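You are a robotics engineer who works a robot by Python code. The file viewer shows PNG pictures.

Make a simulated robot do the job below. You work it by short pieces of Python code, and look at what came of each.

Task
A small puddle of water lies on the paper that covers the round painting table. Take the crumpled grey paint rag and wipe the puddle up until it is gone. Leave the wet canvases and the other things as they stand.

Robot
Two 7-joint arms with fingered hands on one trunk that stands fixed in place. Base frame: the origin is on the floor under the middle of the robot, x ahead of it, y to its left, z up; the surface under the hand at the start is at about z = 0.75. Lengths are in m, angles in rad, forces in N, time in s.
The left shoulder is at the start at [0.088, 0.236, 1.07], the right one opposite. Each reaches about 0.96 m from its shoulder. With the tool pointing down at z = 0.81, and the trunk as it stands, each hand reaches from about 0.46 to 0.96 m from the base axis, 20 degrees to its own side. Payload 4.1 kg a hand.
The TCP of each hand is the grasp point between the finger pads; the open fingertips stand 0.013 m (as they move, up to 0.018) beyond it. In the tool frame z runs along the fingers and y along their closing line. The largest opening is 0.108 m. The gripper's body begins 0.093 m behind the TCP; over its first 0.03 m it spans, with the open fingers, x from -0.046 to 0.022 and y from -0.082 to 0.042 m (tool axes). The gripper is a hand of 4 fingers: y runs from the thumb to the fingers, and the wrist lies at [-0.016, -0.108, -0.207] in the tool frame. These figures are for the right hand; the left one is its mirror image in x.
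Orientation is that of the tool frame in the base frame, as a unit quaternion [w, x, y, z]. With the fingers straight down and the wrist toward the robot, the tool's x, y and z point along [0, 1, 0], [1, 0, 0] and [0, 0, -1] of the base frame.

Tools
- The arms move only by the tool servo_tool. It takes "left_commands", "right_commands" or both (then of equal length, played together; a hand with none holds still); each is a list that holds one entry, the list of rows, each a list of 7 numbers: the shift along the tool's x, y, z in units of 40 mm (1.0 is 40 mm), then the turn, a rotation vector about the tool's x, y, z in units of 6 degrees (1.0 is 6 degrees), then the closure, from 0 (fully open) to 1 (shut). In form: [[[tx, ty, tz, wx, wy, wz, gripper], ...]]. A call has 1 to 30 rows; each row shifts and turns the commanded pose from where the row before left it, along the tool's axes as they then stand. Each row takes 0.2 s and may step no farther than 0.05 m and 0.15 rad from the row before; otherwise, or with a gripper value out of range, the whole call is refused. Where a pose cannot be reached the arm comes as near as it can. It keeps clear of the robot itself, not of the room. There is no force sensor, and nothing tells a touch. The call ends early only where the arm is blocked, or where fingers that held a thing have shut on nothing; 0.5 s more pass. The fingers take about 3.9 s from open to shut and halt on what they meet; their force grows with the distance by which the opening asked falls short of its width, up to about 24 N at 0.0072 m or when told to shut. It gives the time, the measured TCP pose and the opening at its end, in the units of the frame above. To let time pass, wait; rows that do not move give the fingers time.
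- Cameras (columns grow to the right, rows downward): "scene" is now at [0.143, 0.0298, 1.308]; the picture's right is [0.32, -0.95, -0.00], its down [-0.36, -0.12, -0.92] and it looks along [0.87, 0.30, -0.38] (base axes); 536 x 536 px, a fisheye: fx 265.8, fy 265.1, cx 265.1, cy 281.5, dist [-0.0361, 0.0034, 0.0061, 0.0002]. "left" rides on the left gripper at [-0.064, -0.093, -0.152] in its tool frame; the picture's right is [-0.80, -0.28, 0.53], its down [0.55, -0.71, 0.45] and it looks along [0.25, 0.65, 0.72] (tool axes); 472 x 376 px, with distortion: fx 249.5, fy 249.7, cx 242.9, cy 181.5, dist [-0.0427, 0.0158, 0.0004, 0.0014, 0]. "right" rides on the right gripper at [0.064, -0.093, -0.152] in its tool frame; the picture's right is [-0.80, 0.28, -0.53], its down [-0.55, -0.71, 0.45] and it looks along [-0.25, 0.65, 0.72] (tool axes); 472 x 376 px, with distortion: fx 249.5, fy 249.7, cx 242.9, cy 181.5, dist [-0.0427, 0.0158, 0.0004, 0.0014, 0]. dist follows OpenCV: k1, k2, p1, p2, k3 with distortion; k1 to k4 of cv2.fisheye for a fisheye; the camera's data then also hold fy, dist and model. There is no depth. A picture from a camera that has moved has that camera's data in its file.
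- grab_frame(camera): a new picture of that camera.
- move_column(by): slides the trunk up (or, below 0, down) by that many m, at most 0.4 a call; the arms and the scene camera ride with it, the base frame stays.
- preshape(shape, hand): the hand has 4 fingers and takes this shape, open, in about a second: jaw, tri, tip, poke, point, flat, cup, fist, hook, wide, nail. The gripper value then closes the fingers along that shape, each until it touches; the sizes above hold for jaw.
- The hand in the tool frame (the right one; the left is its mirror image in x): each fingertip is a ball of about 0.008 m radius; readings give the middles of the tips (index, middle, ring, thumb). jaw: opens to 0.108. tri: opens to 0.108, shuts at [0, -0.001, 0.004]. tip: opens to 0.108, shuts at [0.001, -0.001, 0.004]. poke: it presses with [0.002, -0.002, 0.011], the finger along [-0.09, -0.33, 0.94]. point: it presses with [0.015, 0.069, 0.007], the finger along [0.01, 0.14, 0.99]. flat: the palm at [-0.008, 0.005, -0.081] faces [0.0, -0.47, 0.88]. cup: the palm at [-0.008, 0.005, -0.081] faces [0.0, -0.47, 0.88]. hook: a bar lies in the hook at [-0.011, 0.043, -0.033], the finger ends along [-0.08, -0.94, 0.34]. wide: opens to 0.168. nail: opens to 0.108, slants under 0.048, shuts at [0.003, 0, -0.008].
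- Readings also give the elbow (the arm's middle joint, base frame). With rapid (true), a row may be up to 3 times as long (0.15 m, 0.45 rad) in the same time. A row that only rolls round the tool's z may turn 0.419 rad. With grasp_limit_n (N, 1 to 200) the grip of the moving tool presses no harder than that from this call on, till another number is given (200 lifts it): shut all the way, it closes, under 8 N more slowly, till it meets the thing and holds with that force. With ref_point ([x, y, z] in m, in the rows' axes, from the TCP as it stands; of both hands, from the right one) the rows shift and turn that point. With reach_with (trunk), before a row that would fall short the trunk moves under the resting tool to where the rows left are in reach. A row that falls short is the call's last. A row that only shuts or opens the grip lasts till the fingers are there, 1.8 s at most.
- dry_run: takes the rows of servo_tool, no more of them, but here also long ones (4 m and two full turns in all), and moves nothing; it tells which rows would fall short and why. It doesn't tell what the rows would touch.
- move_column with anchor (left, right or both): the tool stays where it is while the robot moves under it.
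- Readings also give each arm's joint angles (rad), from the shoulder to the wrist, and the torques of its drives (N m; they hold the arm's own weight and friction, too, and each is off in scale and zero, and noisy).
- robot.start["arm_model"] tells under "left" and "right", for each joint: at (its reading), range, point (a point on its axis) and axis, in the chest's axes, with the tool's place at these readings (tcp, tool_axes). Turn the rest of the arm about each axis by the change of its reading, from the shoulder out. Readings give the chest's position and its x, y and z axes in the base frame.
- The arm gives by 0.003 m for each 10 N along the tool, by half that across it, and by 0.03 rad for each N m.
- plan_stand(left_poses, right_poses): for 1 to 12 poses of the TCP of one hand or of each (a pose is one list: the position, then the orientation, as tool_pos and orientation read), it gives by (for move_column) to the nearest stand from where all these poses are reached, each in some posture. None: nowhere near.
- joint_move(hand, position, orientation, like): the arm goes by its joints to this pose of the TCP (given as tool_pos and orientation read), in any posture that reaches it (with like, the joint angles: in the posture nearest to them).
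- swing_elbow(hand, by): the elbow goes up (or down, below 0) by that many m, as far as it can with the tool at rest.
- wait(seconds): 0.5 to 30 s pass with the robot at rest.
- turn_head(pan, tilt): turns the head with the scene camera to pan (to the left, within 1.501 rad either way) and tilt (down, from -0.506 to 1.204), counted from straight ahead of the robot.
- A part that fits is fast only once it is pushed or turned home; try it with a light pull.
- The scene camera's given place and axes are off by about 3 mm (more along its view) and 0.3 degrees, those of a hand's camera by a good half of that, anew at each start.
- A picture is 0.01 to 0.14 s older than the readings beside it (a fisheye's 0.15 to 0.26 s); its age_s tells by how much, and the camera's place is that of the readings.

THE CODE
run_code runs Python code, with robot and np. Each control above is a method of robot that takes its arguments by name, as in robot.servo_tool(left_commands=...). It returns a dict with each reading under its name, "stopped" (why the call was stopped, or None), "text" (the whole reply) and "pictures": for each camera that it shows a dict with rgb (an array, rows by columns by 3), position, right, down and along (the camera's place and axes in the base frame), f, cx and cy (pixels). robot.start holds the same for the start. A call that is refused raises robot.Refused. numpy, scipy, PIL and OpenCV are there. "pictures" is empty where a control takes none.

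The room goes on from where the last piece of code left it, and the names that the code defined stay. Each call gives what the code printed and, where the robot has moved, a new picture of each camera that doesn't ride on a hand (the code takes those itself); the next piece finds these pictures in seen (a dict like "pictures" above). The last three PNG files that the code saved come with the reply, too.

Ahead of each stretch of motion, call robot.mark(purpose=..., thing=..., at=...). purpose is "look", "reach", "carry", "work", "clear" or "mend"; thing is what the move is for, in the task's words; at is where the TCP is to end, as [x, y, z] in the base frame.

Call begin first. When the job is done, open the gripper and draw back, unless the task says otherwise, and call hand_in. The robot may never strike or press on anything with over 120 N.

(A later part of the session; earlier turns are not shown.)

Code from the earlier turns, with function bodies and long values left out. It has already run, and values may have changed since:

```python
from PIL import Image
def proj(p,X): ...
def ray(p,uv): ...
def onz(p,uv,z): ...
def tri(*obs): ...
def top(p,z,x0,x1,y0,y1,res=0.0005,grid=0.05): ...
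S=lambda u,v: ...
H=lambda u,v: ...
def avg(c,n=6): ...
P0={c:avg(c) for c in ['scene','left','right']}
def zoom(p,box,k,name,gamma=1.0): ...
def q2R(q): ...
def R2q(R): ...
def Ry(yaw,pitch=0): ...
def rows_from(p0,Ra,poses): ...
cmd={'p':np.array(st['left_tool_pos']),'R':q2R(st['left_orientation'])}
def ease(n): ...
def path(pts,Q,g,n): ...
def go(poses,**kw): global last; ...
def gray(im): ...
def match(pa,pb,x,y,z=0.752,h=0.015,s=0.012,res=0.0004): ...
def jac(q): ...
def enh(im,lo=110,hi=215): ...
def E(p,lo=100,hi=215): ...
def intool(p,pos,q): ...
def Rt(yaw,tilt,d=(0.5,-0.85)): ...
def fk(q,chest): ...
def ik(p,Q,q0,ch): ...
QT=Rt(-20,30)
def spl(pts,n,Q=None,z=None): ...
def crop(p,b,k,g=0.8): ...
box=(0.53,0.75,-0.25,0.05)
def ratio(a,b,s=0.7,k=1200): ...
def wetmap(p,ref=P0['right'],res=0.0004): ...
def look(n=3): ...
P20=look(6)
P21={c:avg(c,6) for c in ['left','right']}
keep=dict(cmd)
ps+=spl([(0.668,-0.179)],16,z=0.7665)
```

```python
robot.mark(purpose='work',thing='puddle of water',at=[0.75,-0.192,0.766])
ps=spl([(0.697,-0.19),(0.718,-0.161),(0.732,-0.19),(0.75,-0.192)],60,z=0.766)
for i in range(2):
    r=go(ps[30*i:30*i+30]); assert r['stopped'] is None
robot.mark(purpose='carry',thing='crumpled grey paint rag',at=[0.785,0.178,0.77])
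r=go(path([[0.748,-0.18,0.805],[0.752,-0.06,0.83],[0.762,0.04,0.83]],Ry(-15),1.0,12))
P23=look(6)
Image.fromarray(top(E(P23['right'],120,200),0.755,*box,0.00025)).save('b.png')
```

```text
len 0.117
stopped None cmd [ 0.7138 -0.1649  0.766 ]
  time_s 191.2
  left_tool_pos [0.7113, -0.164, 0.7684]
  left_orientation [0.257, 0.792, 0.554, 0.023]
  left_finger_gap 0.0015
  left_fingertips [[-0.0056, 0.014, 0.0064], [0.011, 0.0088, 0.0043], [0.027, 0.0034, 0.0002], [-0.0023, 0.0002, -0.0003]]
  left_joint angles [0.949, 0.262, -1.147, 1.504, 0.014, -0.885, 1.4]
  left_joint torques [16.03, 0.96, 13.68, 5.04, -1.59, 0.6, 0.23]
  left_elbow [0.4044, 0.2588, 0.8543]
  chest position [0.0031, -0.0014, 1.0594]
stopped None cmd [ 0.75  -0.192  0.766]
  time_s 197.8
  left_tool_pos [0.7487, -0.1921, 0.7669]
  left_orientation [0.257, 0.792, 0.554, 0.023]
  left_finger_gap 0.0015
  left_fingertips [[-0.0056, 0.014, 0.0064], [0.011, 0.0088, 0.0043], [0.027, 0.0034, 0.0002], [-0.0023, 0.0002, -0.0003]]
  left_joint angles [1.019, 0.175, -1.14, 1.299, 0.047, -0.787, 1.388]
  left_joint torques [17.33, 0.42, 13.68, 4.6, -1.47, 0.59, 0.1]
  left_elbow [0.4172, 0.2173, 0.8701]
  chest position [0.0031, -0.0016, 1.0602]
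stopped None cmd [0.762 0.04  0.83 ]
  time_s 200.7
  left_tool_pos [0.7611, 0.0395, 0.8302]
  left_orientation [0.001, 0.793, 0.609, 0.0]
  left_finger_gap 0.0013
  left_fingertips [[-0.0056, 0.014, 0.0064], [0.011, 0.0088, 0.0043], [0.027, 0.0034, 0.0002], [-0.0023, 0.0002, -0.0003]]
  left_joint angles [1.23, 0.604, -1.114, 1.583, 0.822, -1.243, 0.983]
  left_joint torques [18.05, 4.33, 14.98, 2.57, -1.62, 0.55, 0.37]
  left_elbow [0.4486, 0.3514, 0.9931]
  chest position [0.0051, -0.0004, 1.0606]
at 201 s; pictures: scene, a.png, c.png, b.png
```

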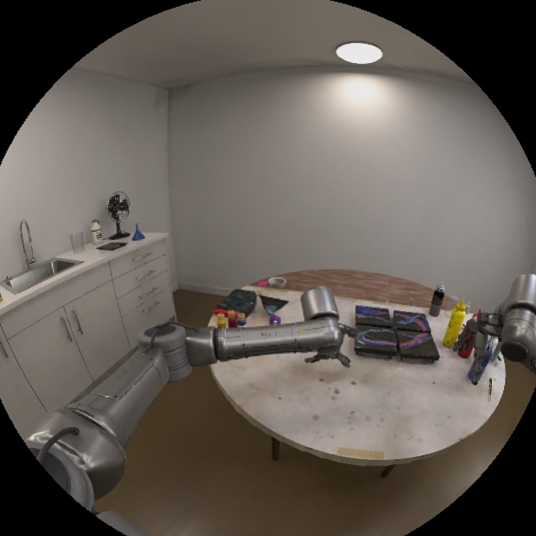

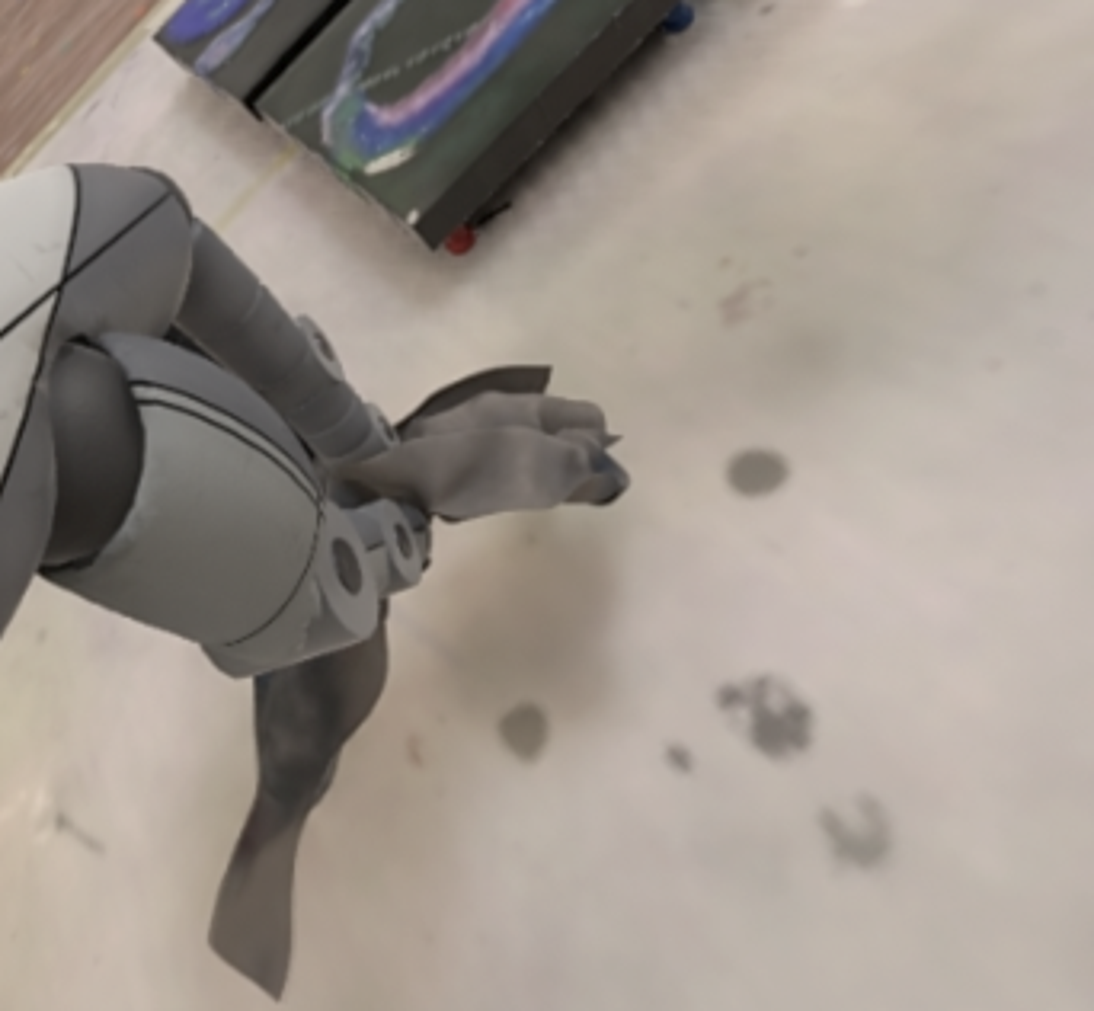

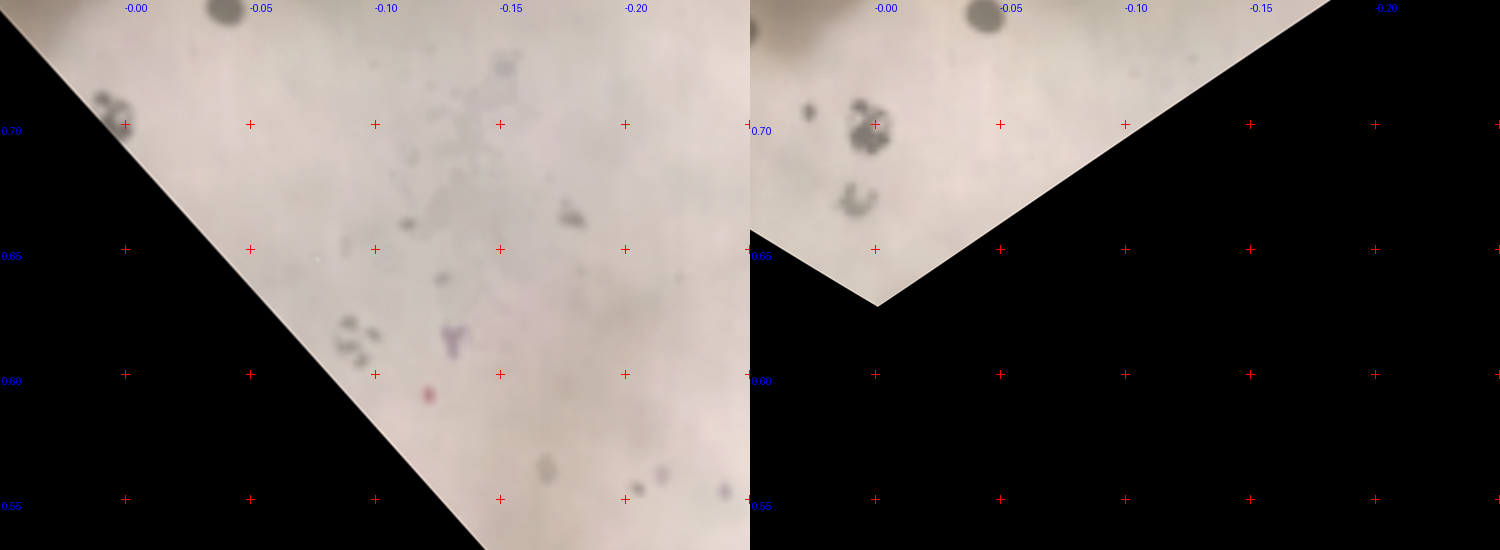

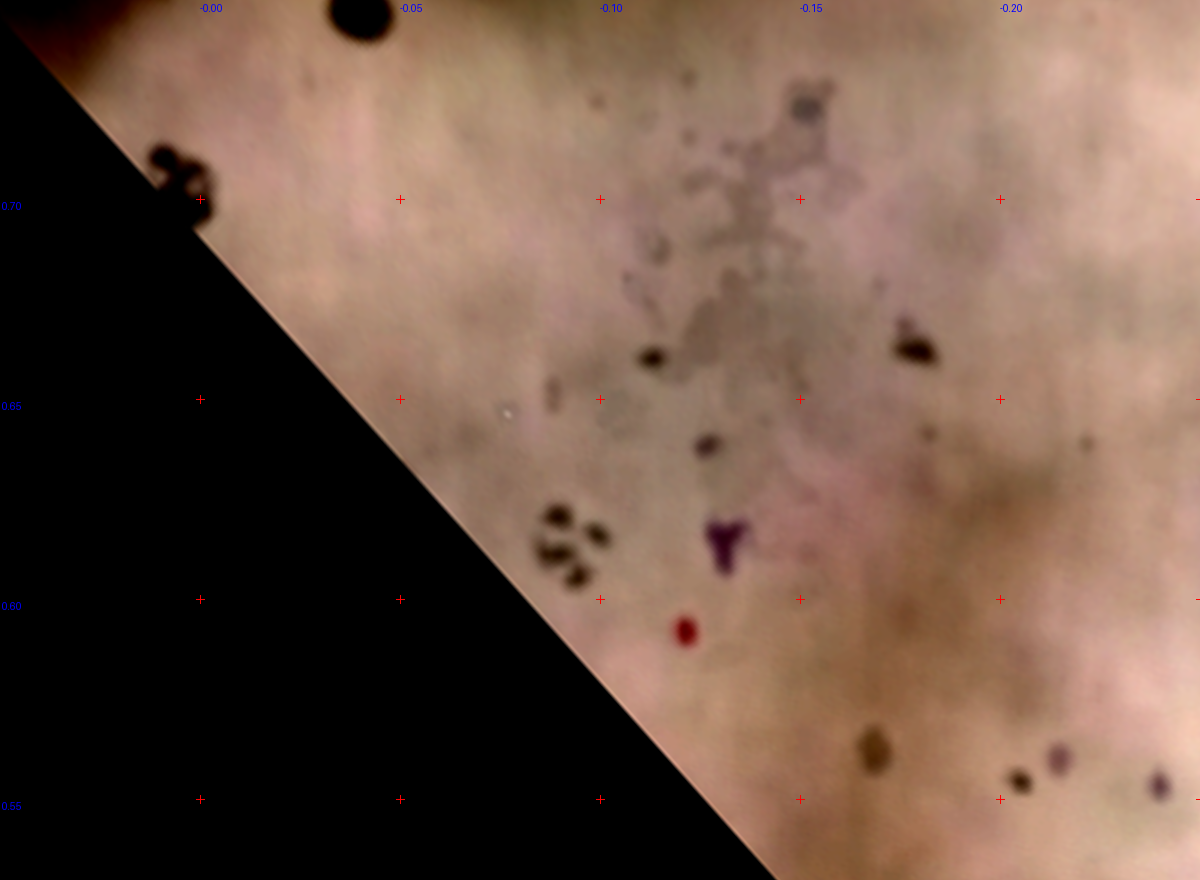

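```python
robot.mark(purpose='carry',thing='crumpled grey paint rag',at=[0.795,0.182,0.772])
r=go(path([[0.788,0.155,0.815],[0.795,0.182,0.772]],Ry(-15),1.0,9))
robot.mark(purpose='clear',thing='crumpled grey paint rag',at=[0.785,0.187,0.86])
r=go([(cmd['p'].copy(),cmd['R'],0.4)])
r=go(path([[0.785,0.187,0.86]],Ry(-12),[0.36,0.32,0.28,0.24,0.2,0.16],6))
P24={c:avg(c,1) for c in ['left']}
zoom(P24['left'],(130,60,472,376),3.2,'a.png',0.8)
```

```text
stopped None cmd [0.795 0.182 0.772]
  time_s 203.4
  left_tool_pos [0.7953, 0.1804, 0.7741]
  left_orientation [-0.001, 0.793, 0.609, 0.001]
  left_finger_gap 0.0013
  left_fingertips [[-0.0056, 0.014, 0.0064], [0.011, 0.0088, 0.0043], [0.027, 0.0034, 0.0002], [-0.0023, 0.0002, -0.0003]]
  left_joint angles [1.094, 0.771, -1.079, 1.487, 0.888, -1.033, 0.744]
  left_joint torques [17.7, 6.94, 15.95, 2.26, -1.67, 0.44, 0.33]
  left_elbow [0.4131, 0.4226, 0.9725]
  chest position [0.0052, -0.0001, 1.0611]
stopped None cmd [0.795 0.182 0.772]
  time_s 204.6
  left_tool_pos [0.7952, 0.18, 0.7745]
  left_orientation [-0.001, 0.793, 0.609, 0.001]
  left_finger_gap 0.0642
  left_fingertips [[-0.0078, 0.0406, 0.0038], [0.0103, 0.0401, 0.0036], [0.0276, 0.0405, 0.0002], [0.0039, -0.0401, 0.003]]
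  left_joint angles [1.096, 0.771, -1.079, 1.487, 0.888, -1.033, 0.744]
  left_joint torques [17.81, 6.75, 15.77, 2.6, -1.54, 0.49, 0.17]
  left_elbow [0.4131, 0.4226, 0.9725]
  chest position [0.0051, -0.0001, 1.0611]
stopped None cmd [0.785 0.187 0.86 ]
  time_s 206.2
  left_tool_pos [0.7822, 0.1869, 0.8642]
  left_orientation [-0.002, 0.777, 0.63, 0.0]
  left_finger_gap 0.092
  left_fingertips [[-0.0094, 0.0521, 0.0052], [0.0086, 0.0533, 0.0038], [0.0264, 0.0531, 0.0002], [0.0064, -0.0536, 0.0027]]
  left_joint angles [1.194, 0.853, -1.031, 1.606, 0.974, -1.189, 0.81]
  left_joint torques [18.63, 6.62, 16.8, 0.56, -1.59, 0.42, 0.15]
  left_elbow [0.4116, 0.4397, 1.0232]
  chest position [0.005, -0.0002, 1.0607]
at 206 s; pictures: scene, a.png
```

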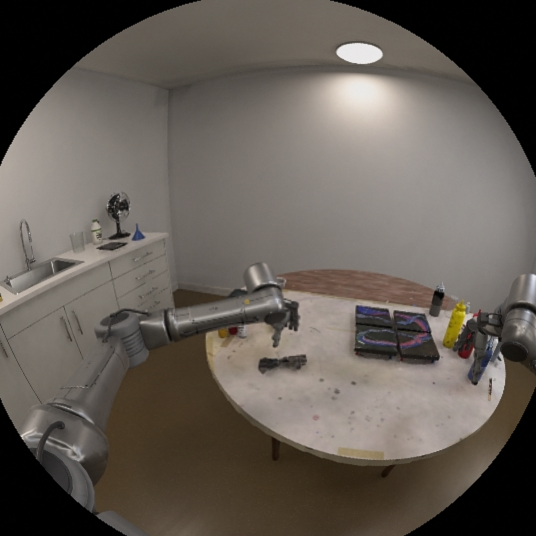

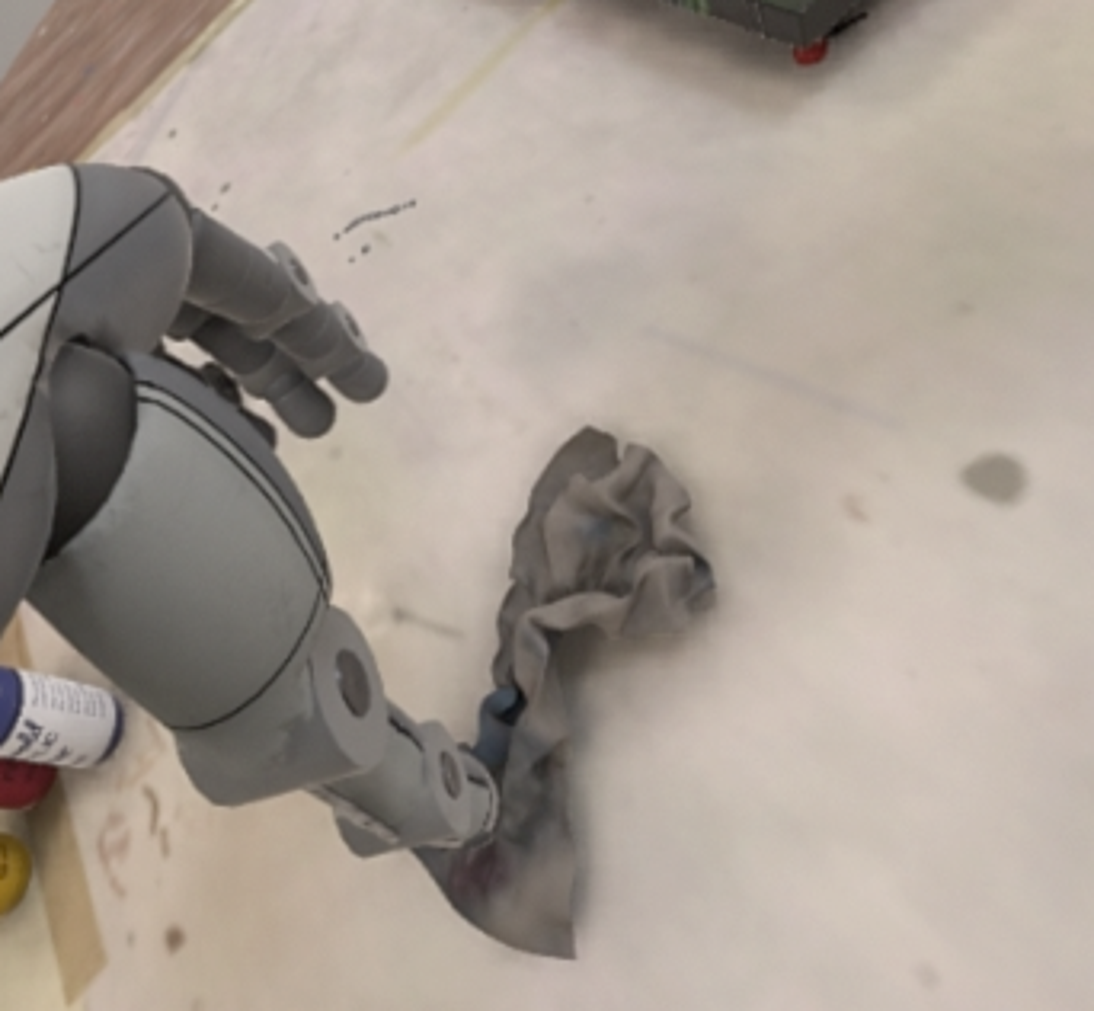

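```python
robot.mark(purpose='clear',thing='crumpled grey paint rag',at=[0.65,0.26,0.99])
r=go(path([[0.65,0.26,0.99]],Ry(0),[0.1,0.05]+[0]*6,8))
PF={c:avg(c,6) for c in ['scene','left','right']}
Image.fromarray(np.vstack([crop(p['scene'],(195,260,520,470),3.6,1.0) for p in (P0,PF)])).save('a.png')
Image.fromarray(np.hstack([crop(p['right'],(0,0,300,376),2.8,1.0) for p in (P0,PF)])).save('b.png')
Image.fromarray(top(E(PF['right'],120,200),0.755,0.5,0.8,-0.36,0.05,0.00033)).save('c.png')
```

```text
stopped None cmd [0.65 0.26 0.99]
  time_s 208.4
  left_tool_pos [0.6466, 0.2587, 0.9897]
  left_orientation [0.003, 0.709, 0.705, 0.002]
  left_finger_gap 0.1028
  left_fingertips [[-0.0093, 0.0617, 0.0045], [0.009, 0.0611, 0.0036], [0.027, 0.0615, 0.0011], [0.0068, -0.0606, 0.0023]]
  left_joint angles [1.21, 1.229, -0.86, 2.126, 1.136, -1.482, 1.134]
  left_joint torques [14.02, 6.99, 15.7, -0.54, -1.7, 0.34, 0.31]
  left_elbow [0.3309, 0.5336, 1.0965]
  chest position [0.0053, 0.0001, 1.0591]
at 208 s; pictures: scene, a.png, b.png, c.png
```

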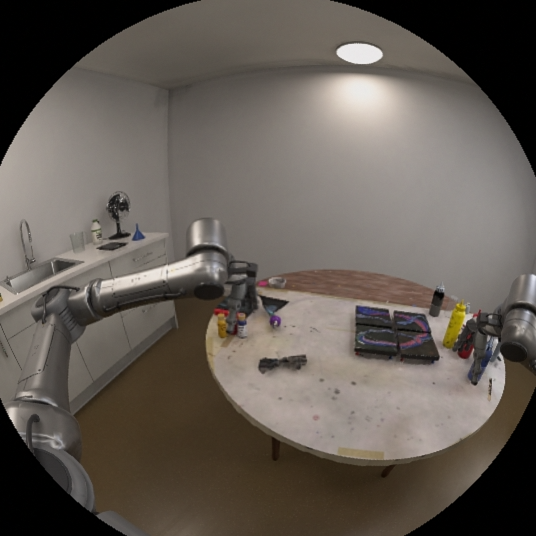

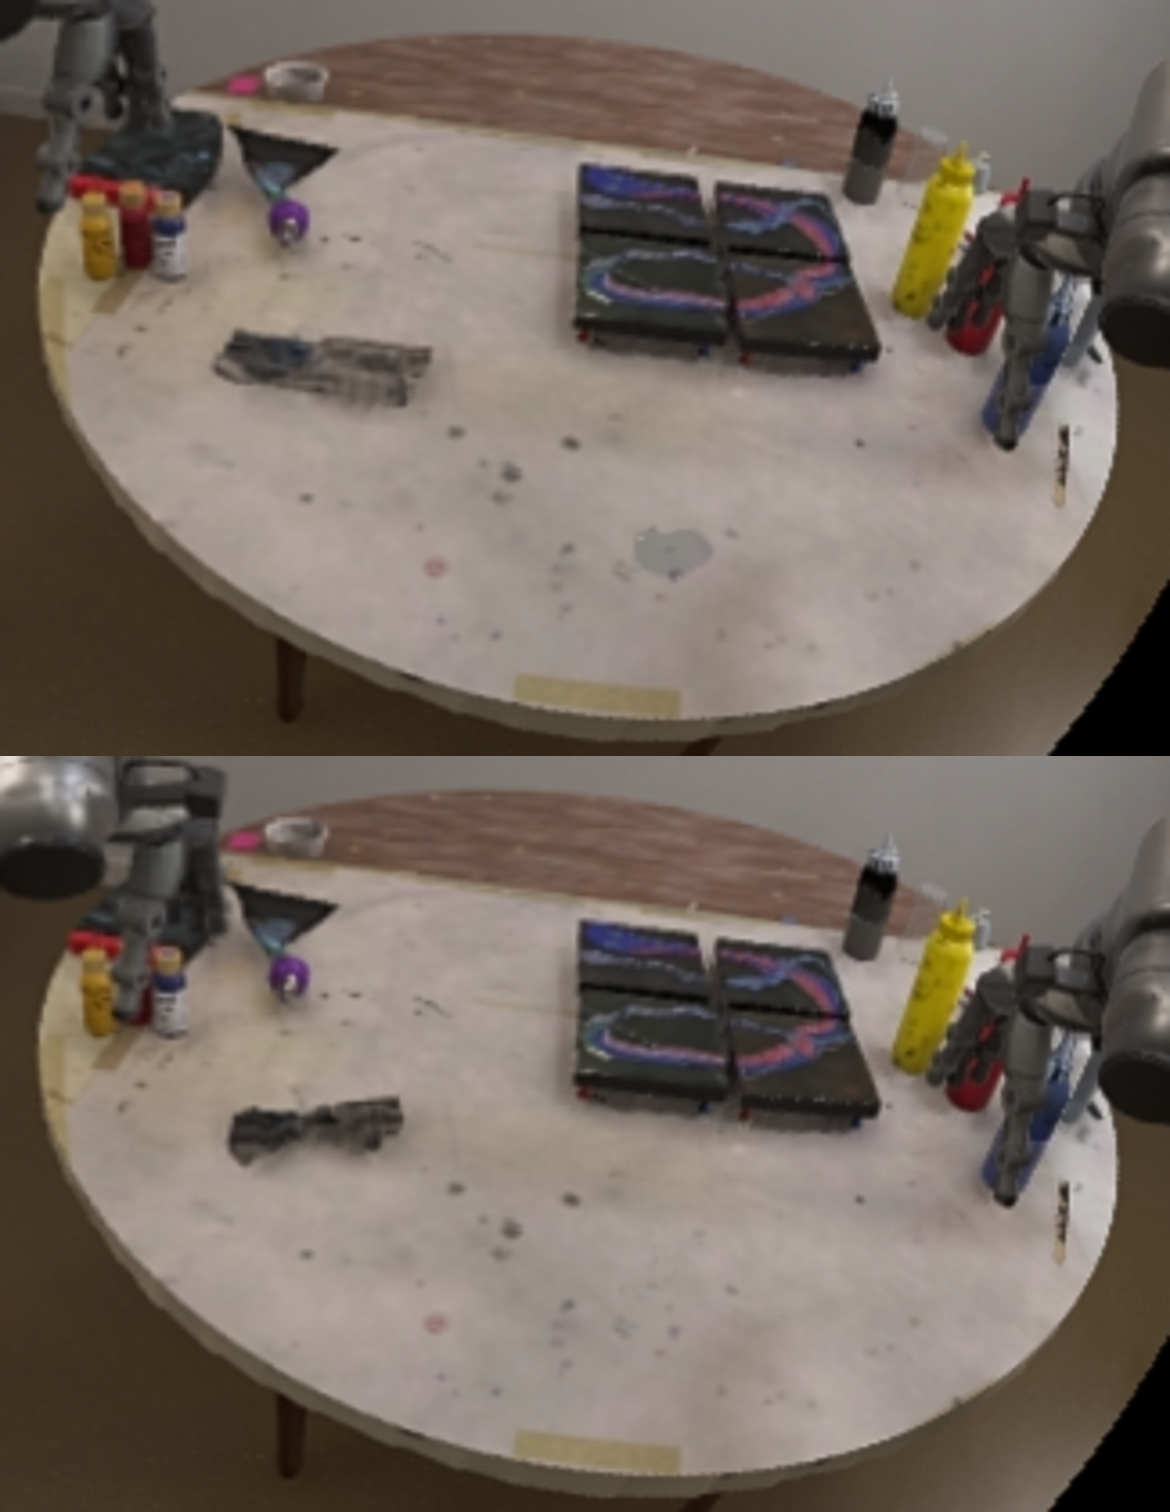

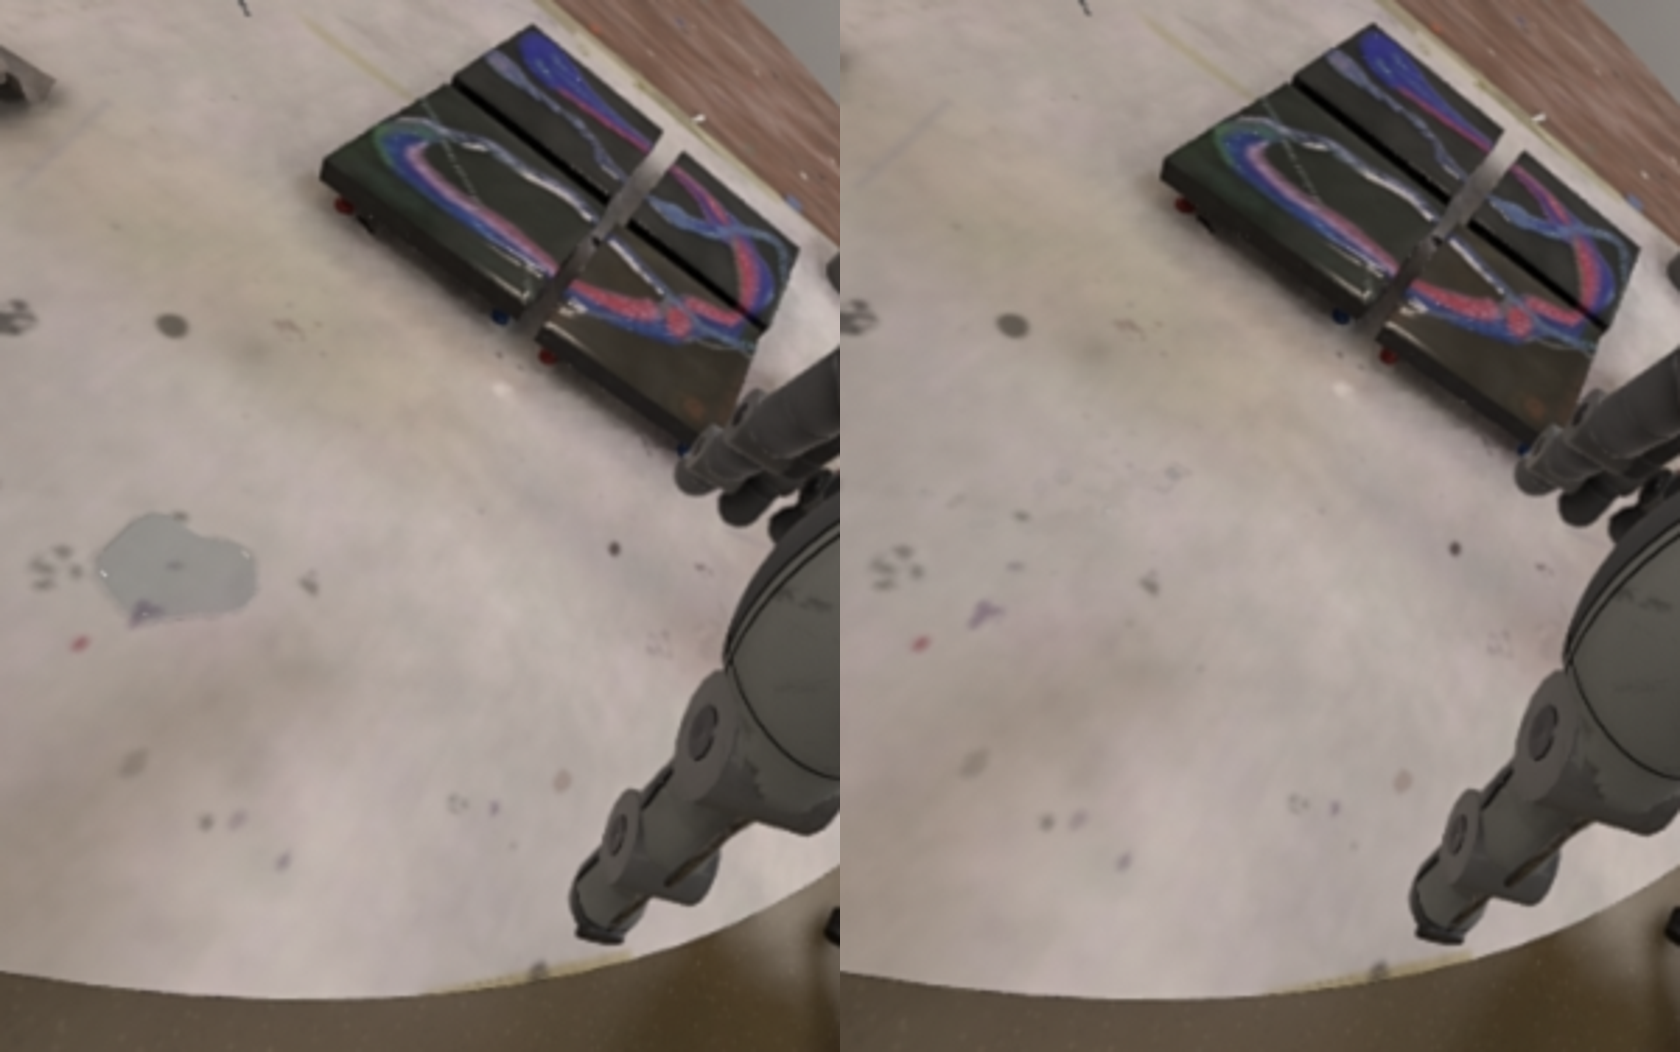

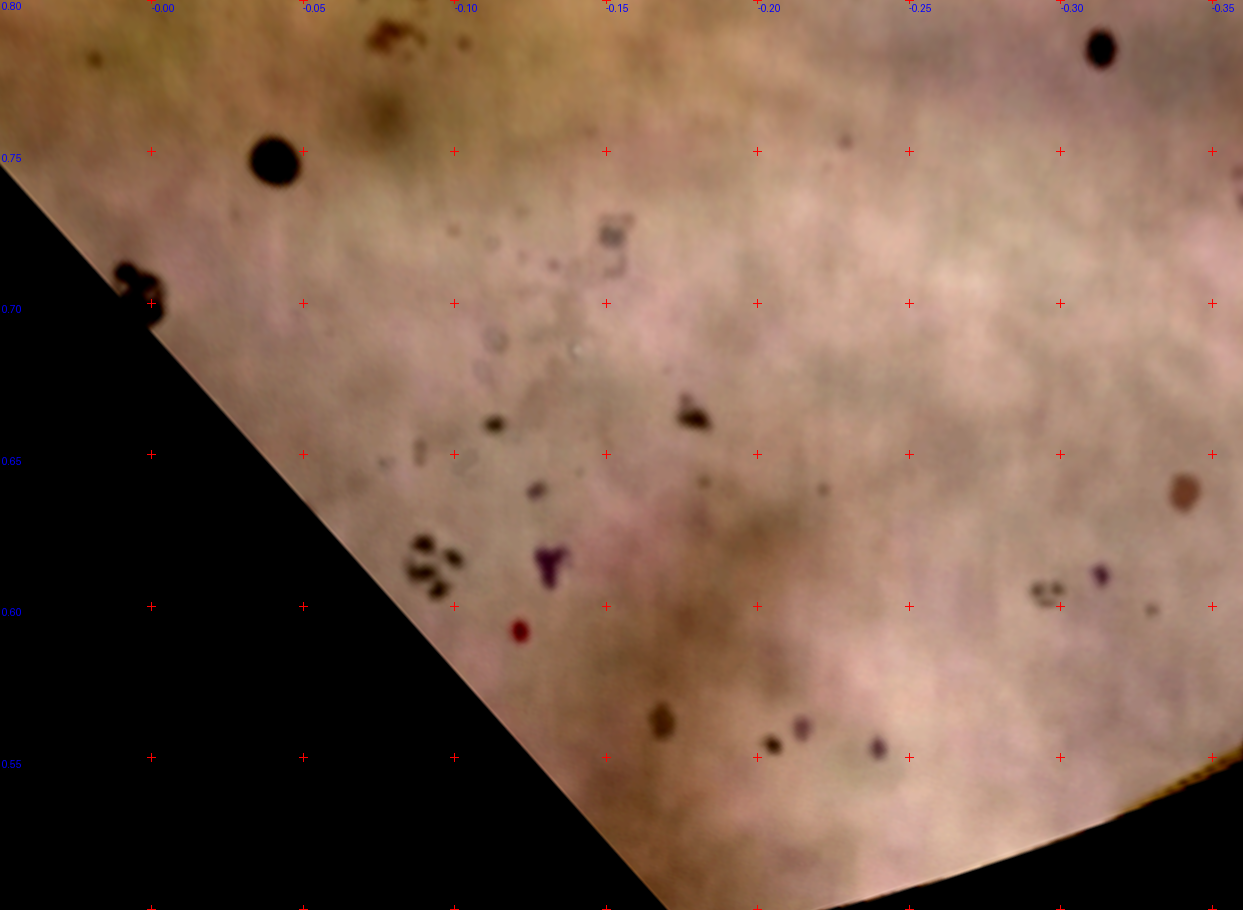

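Request:
hand_in()

```text
Handed in.
```

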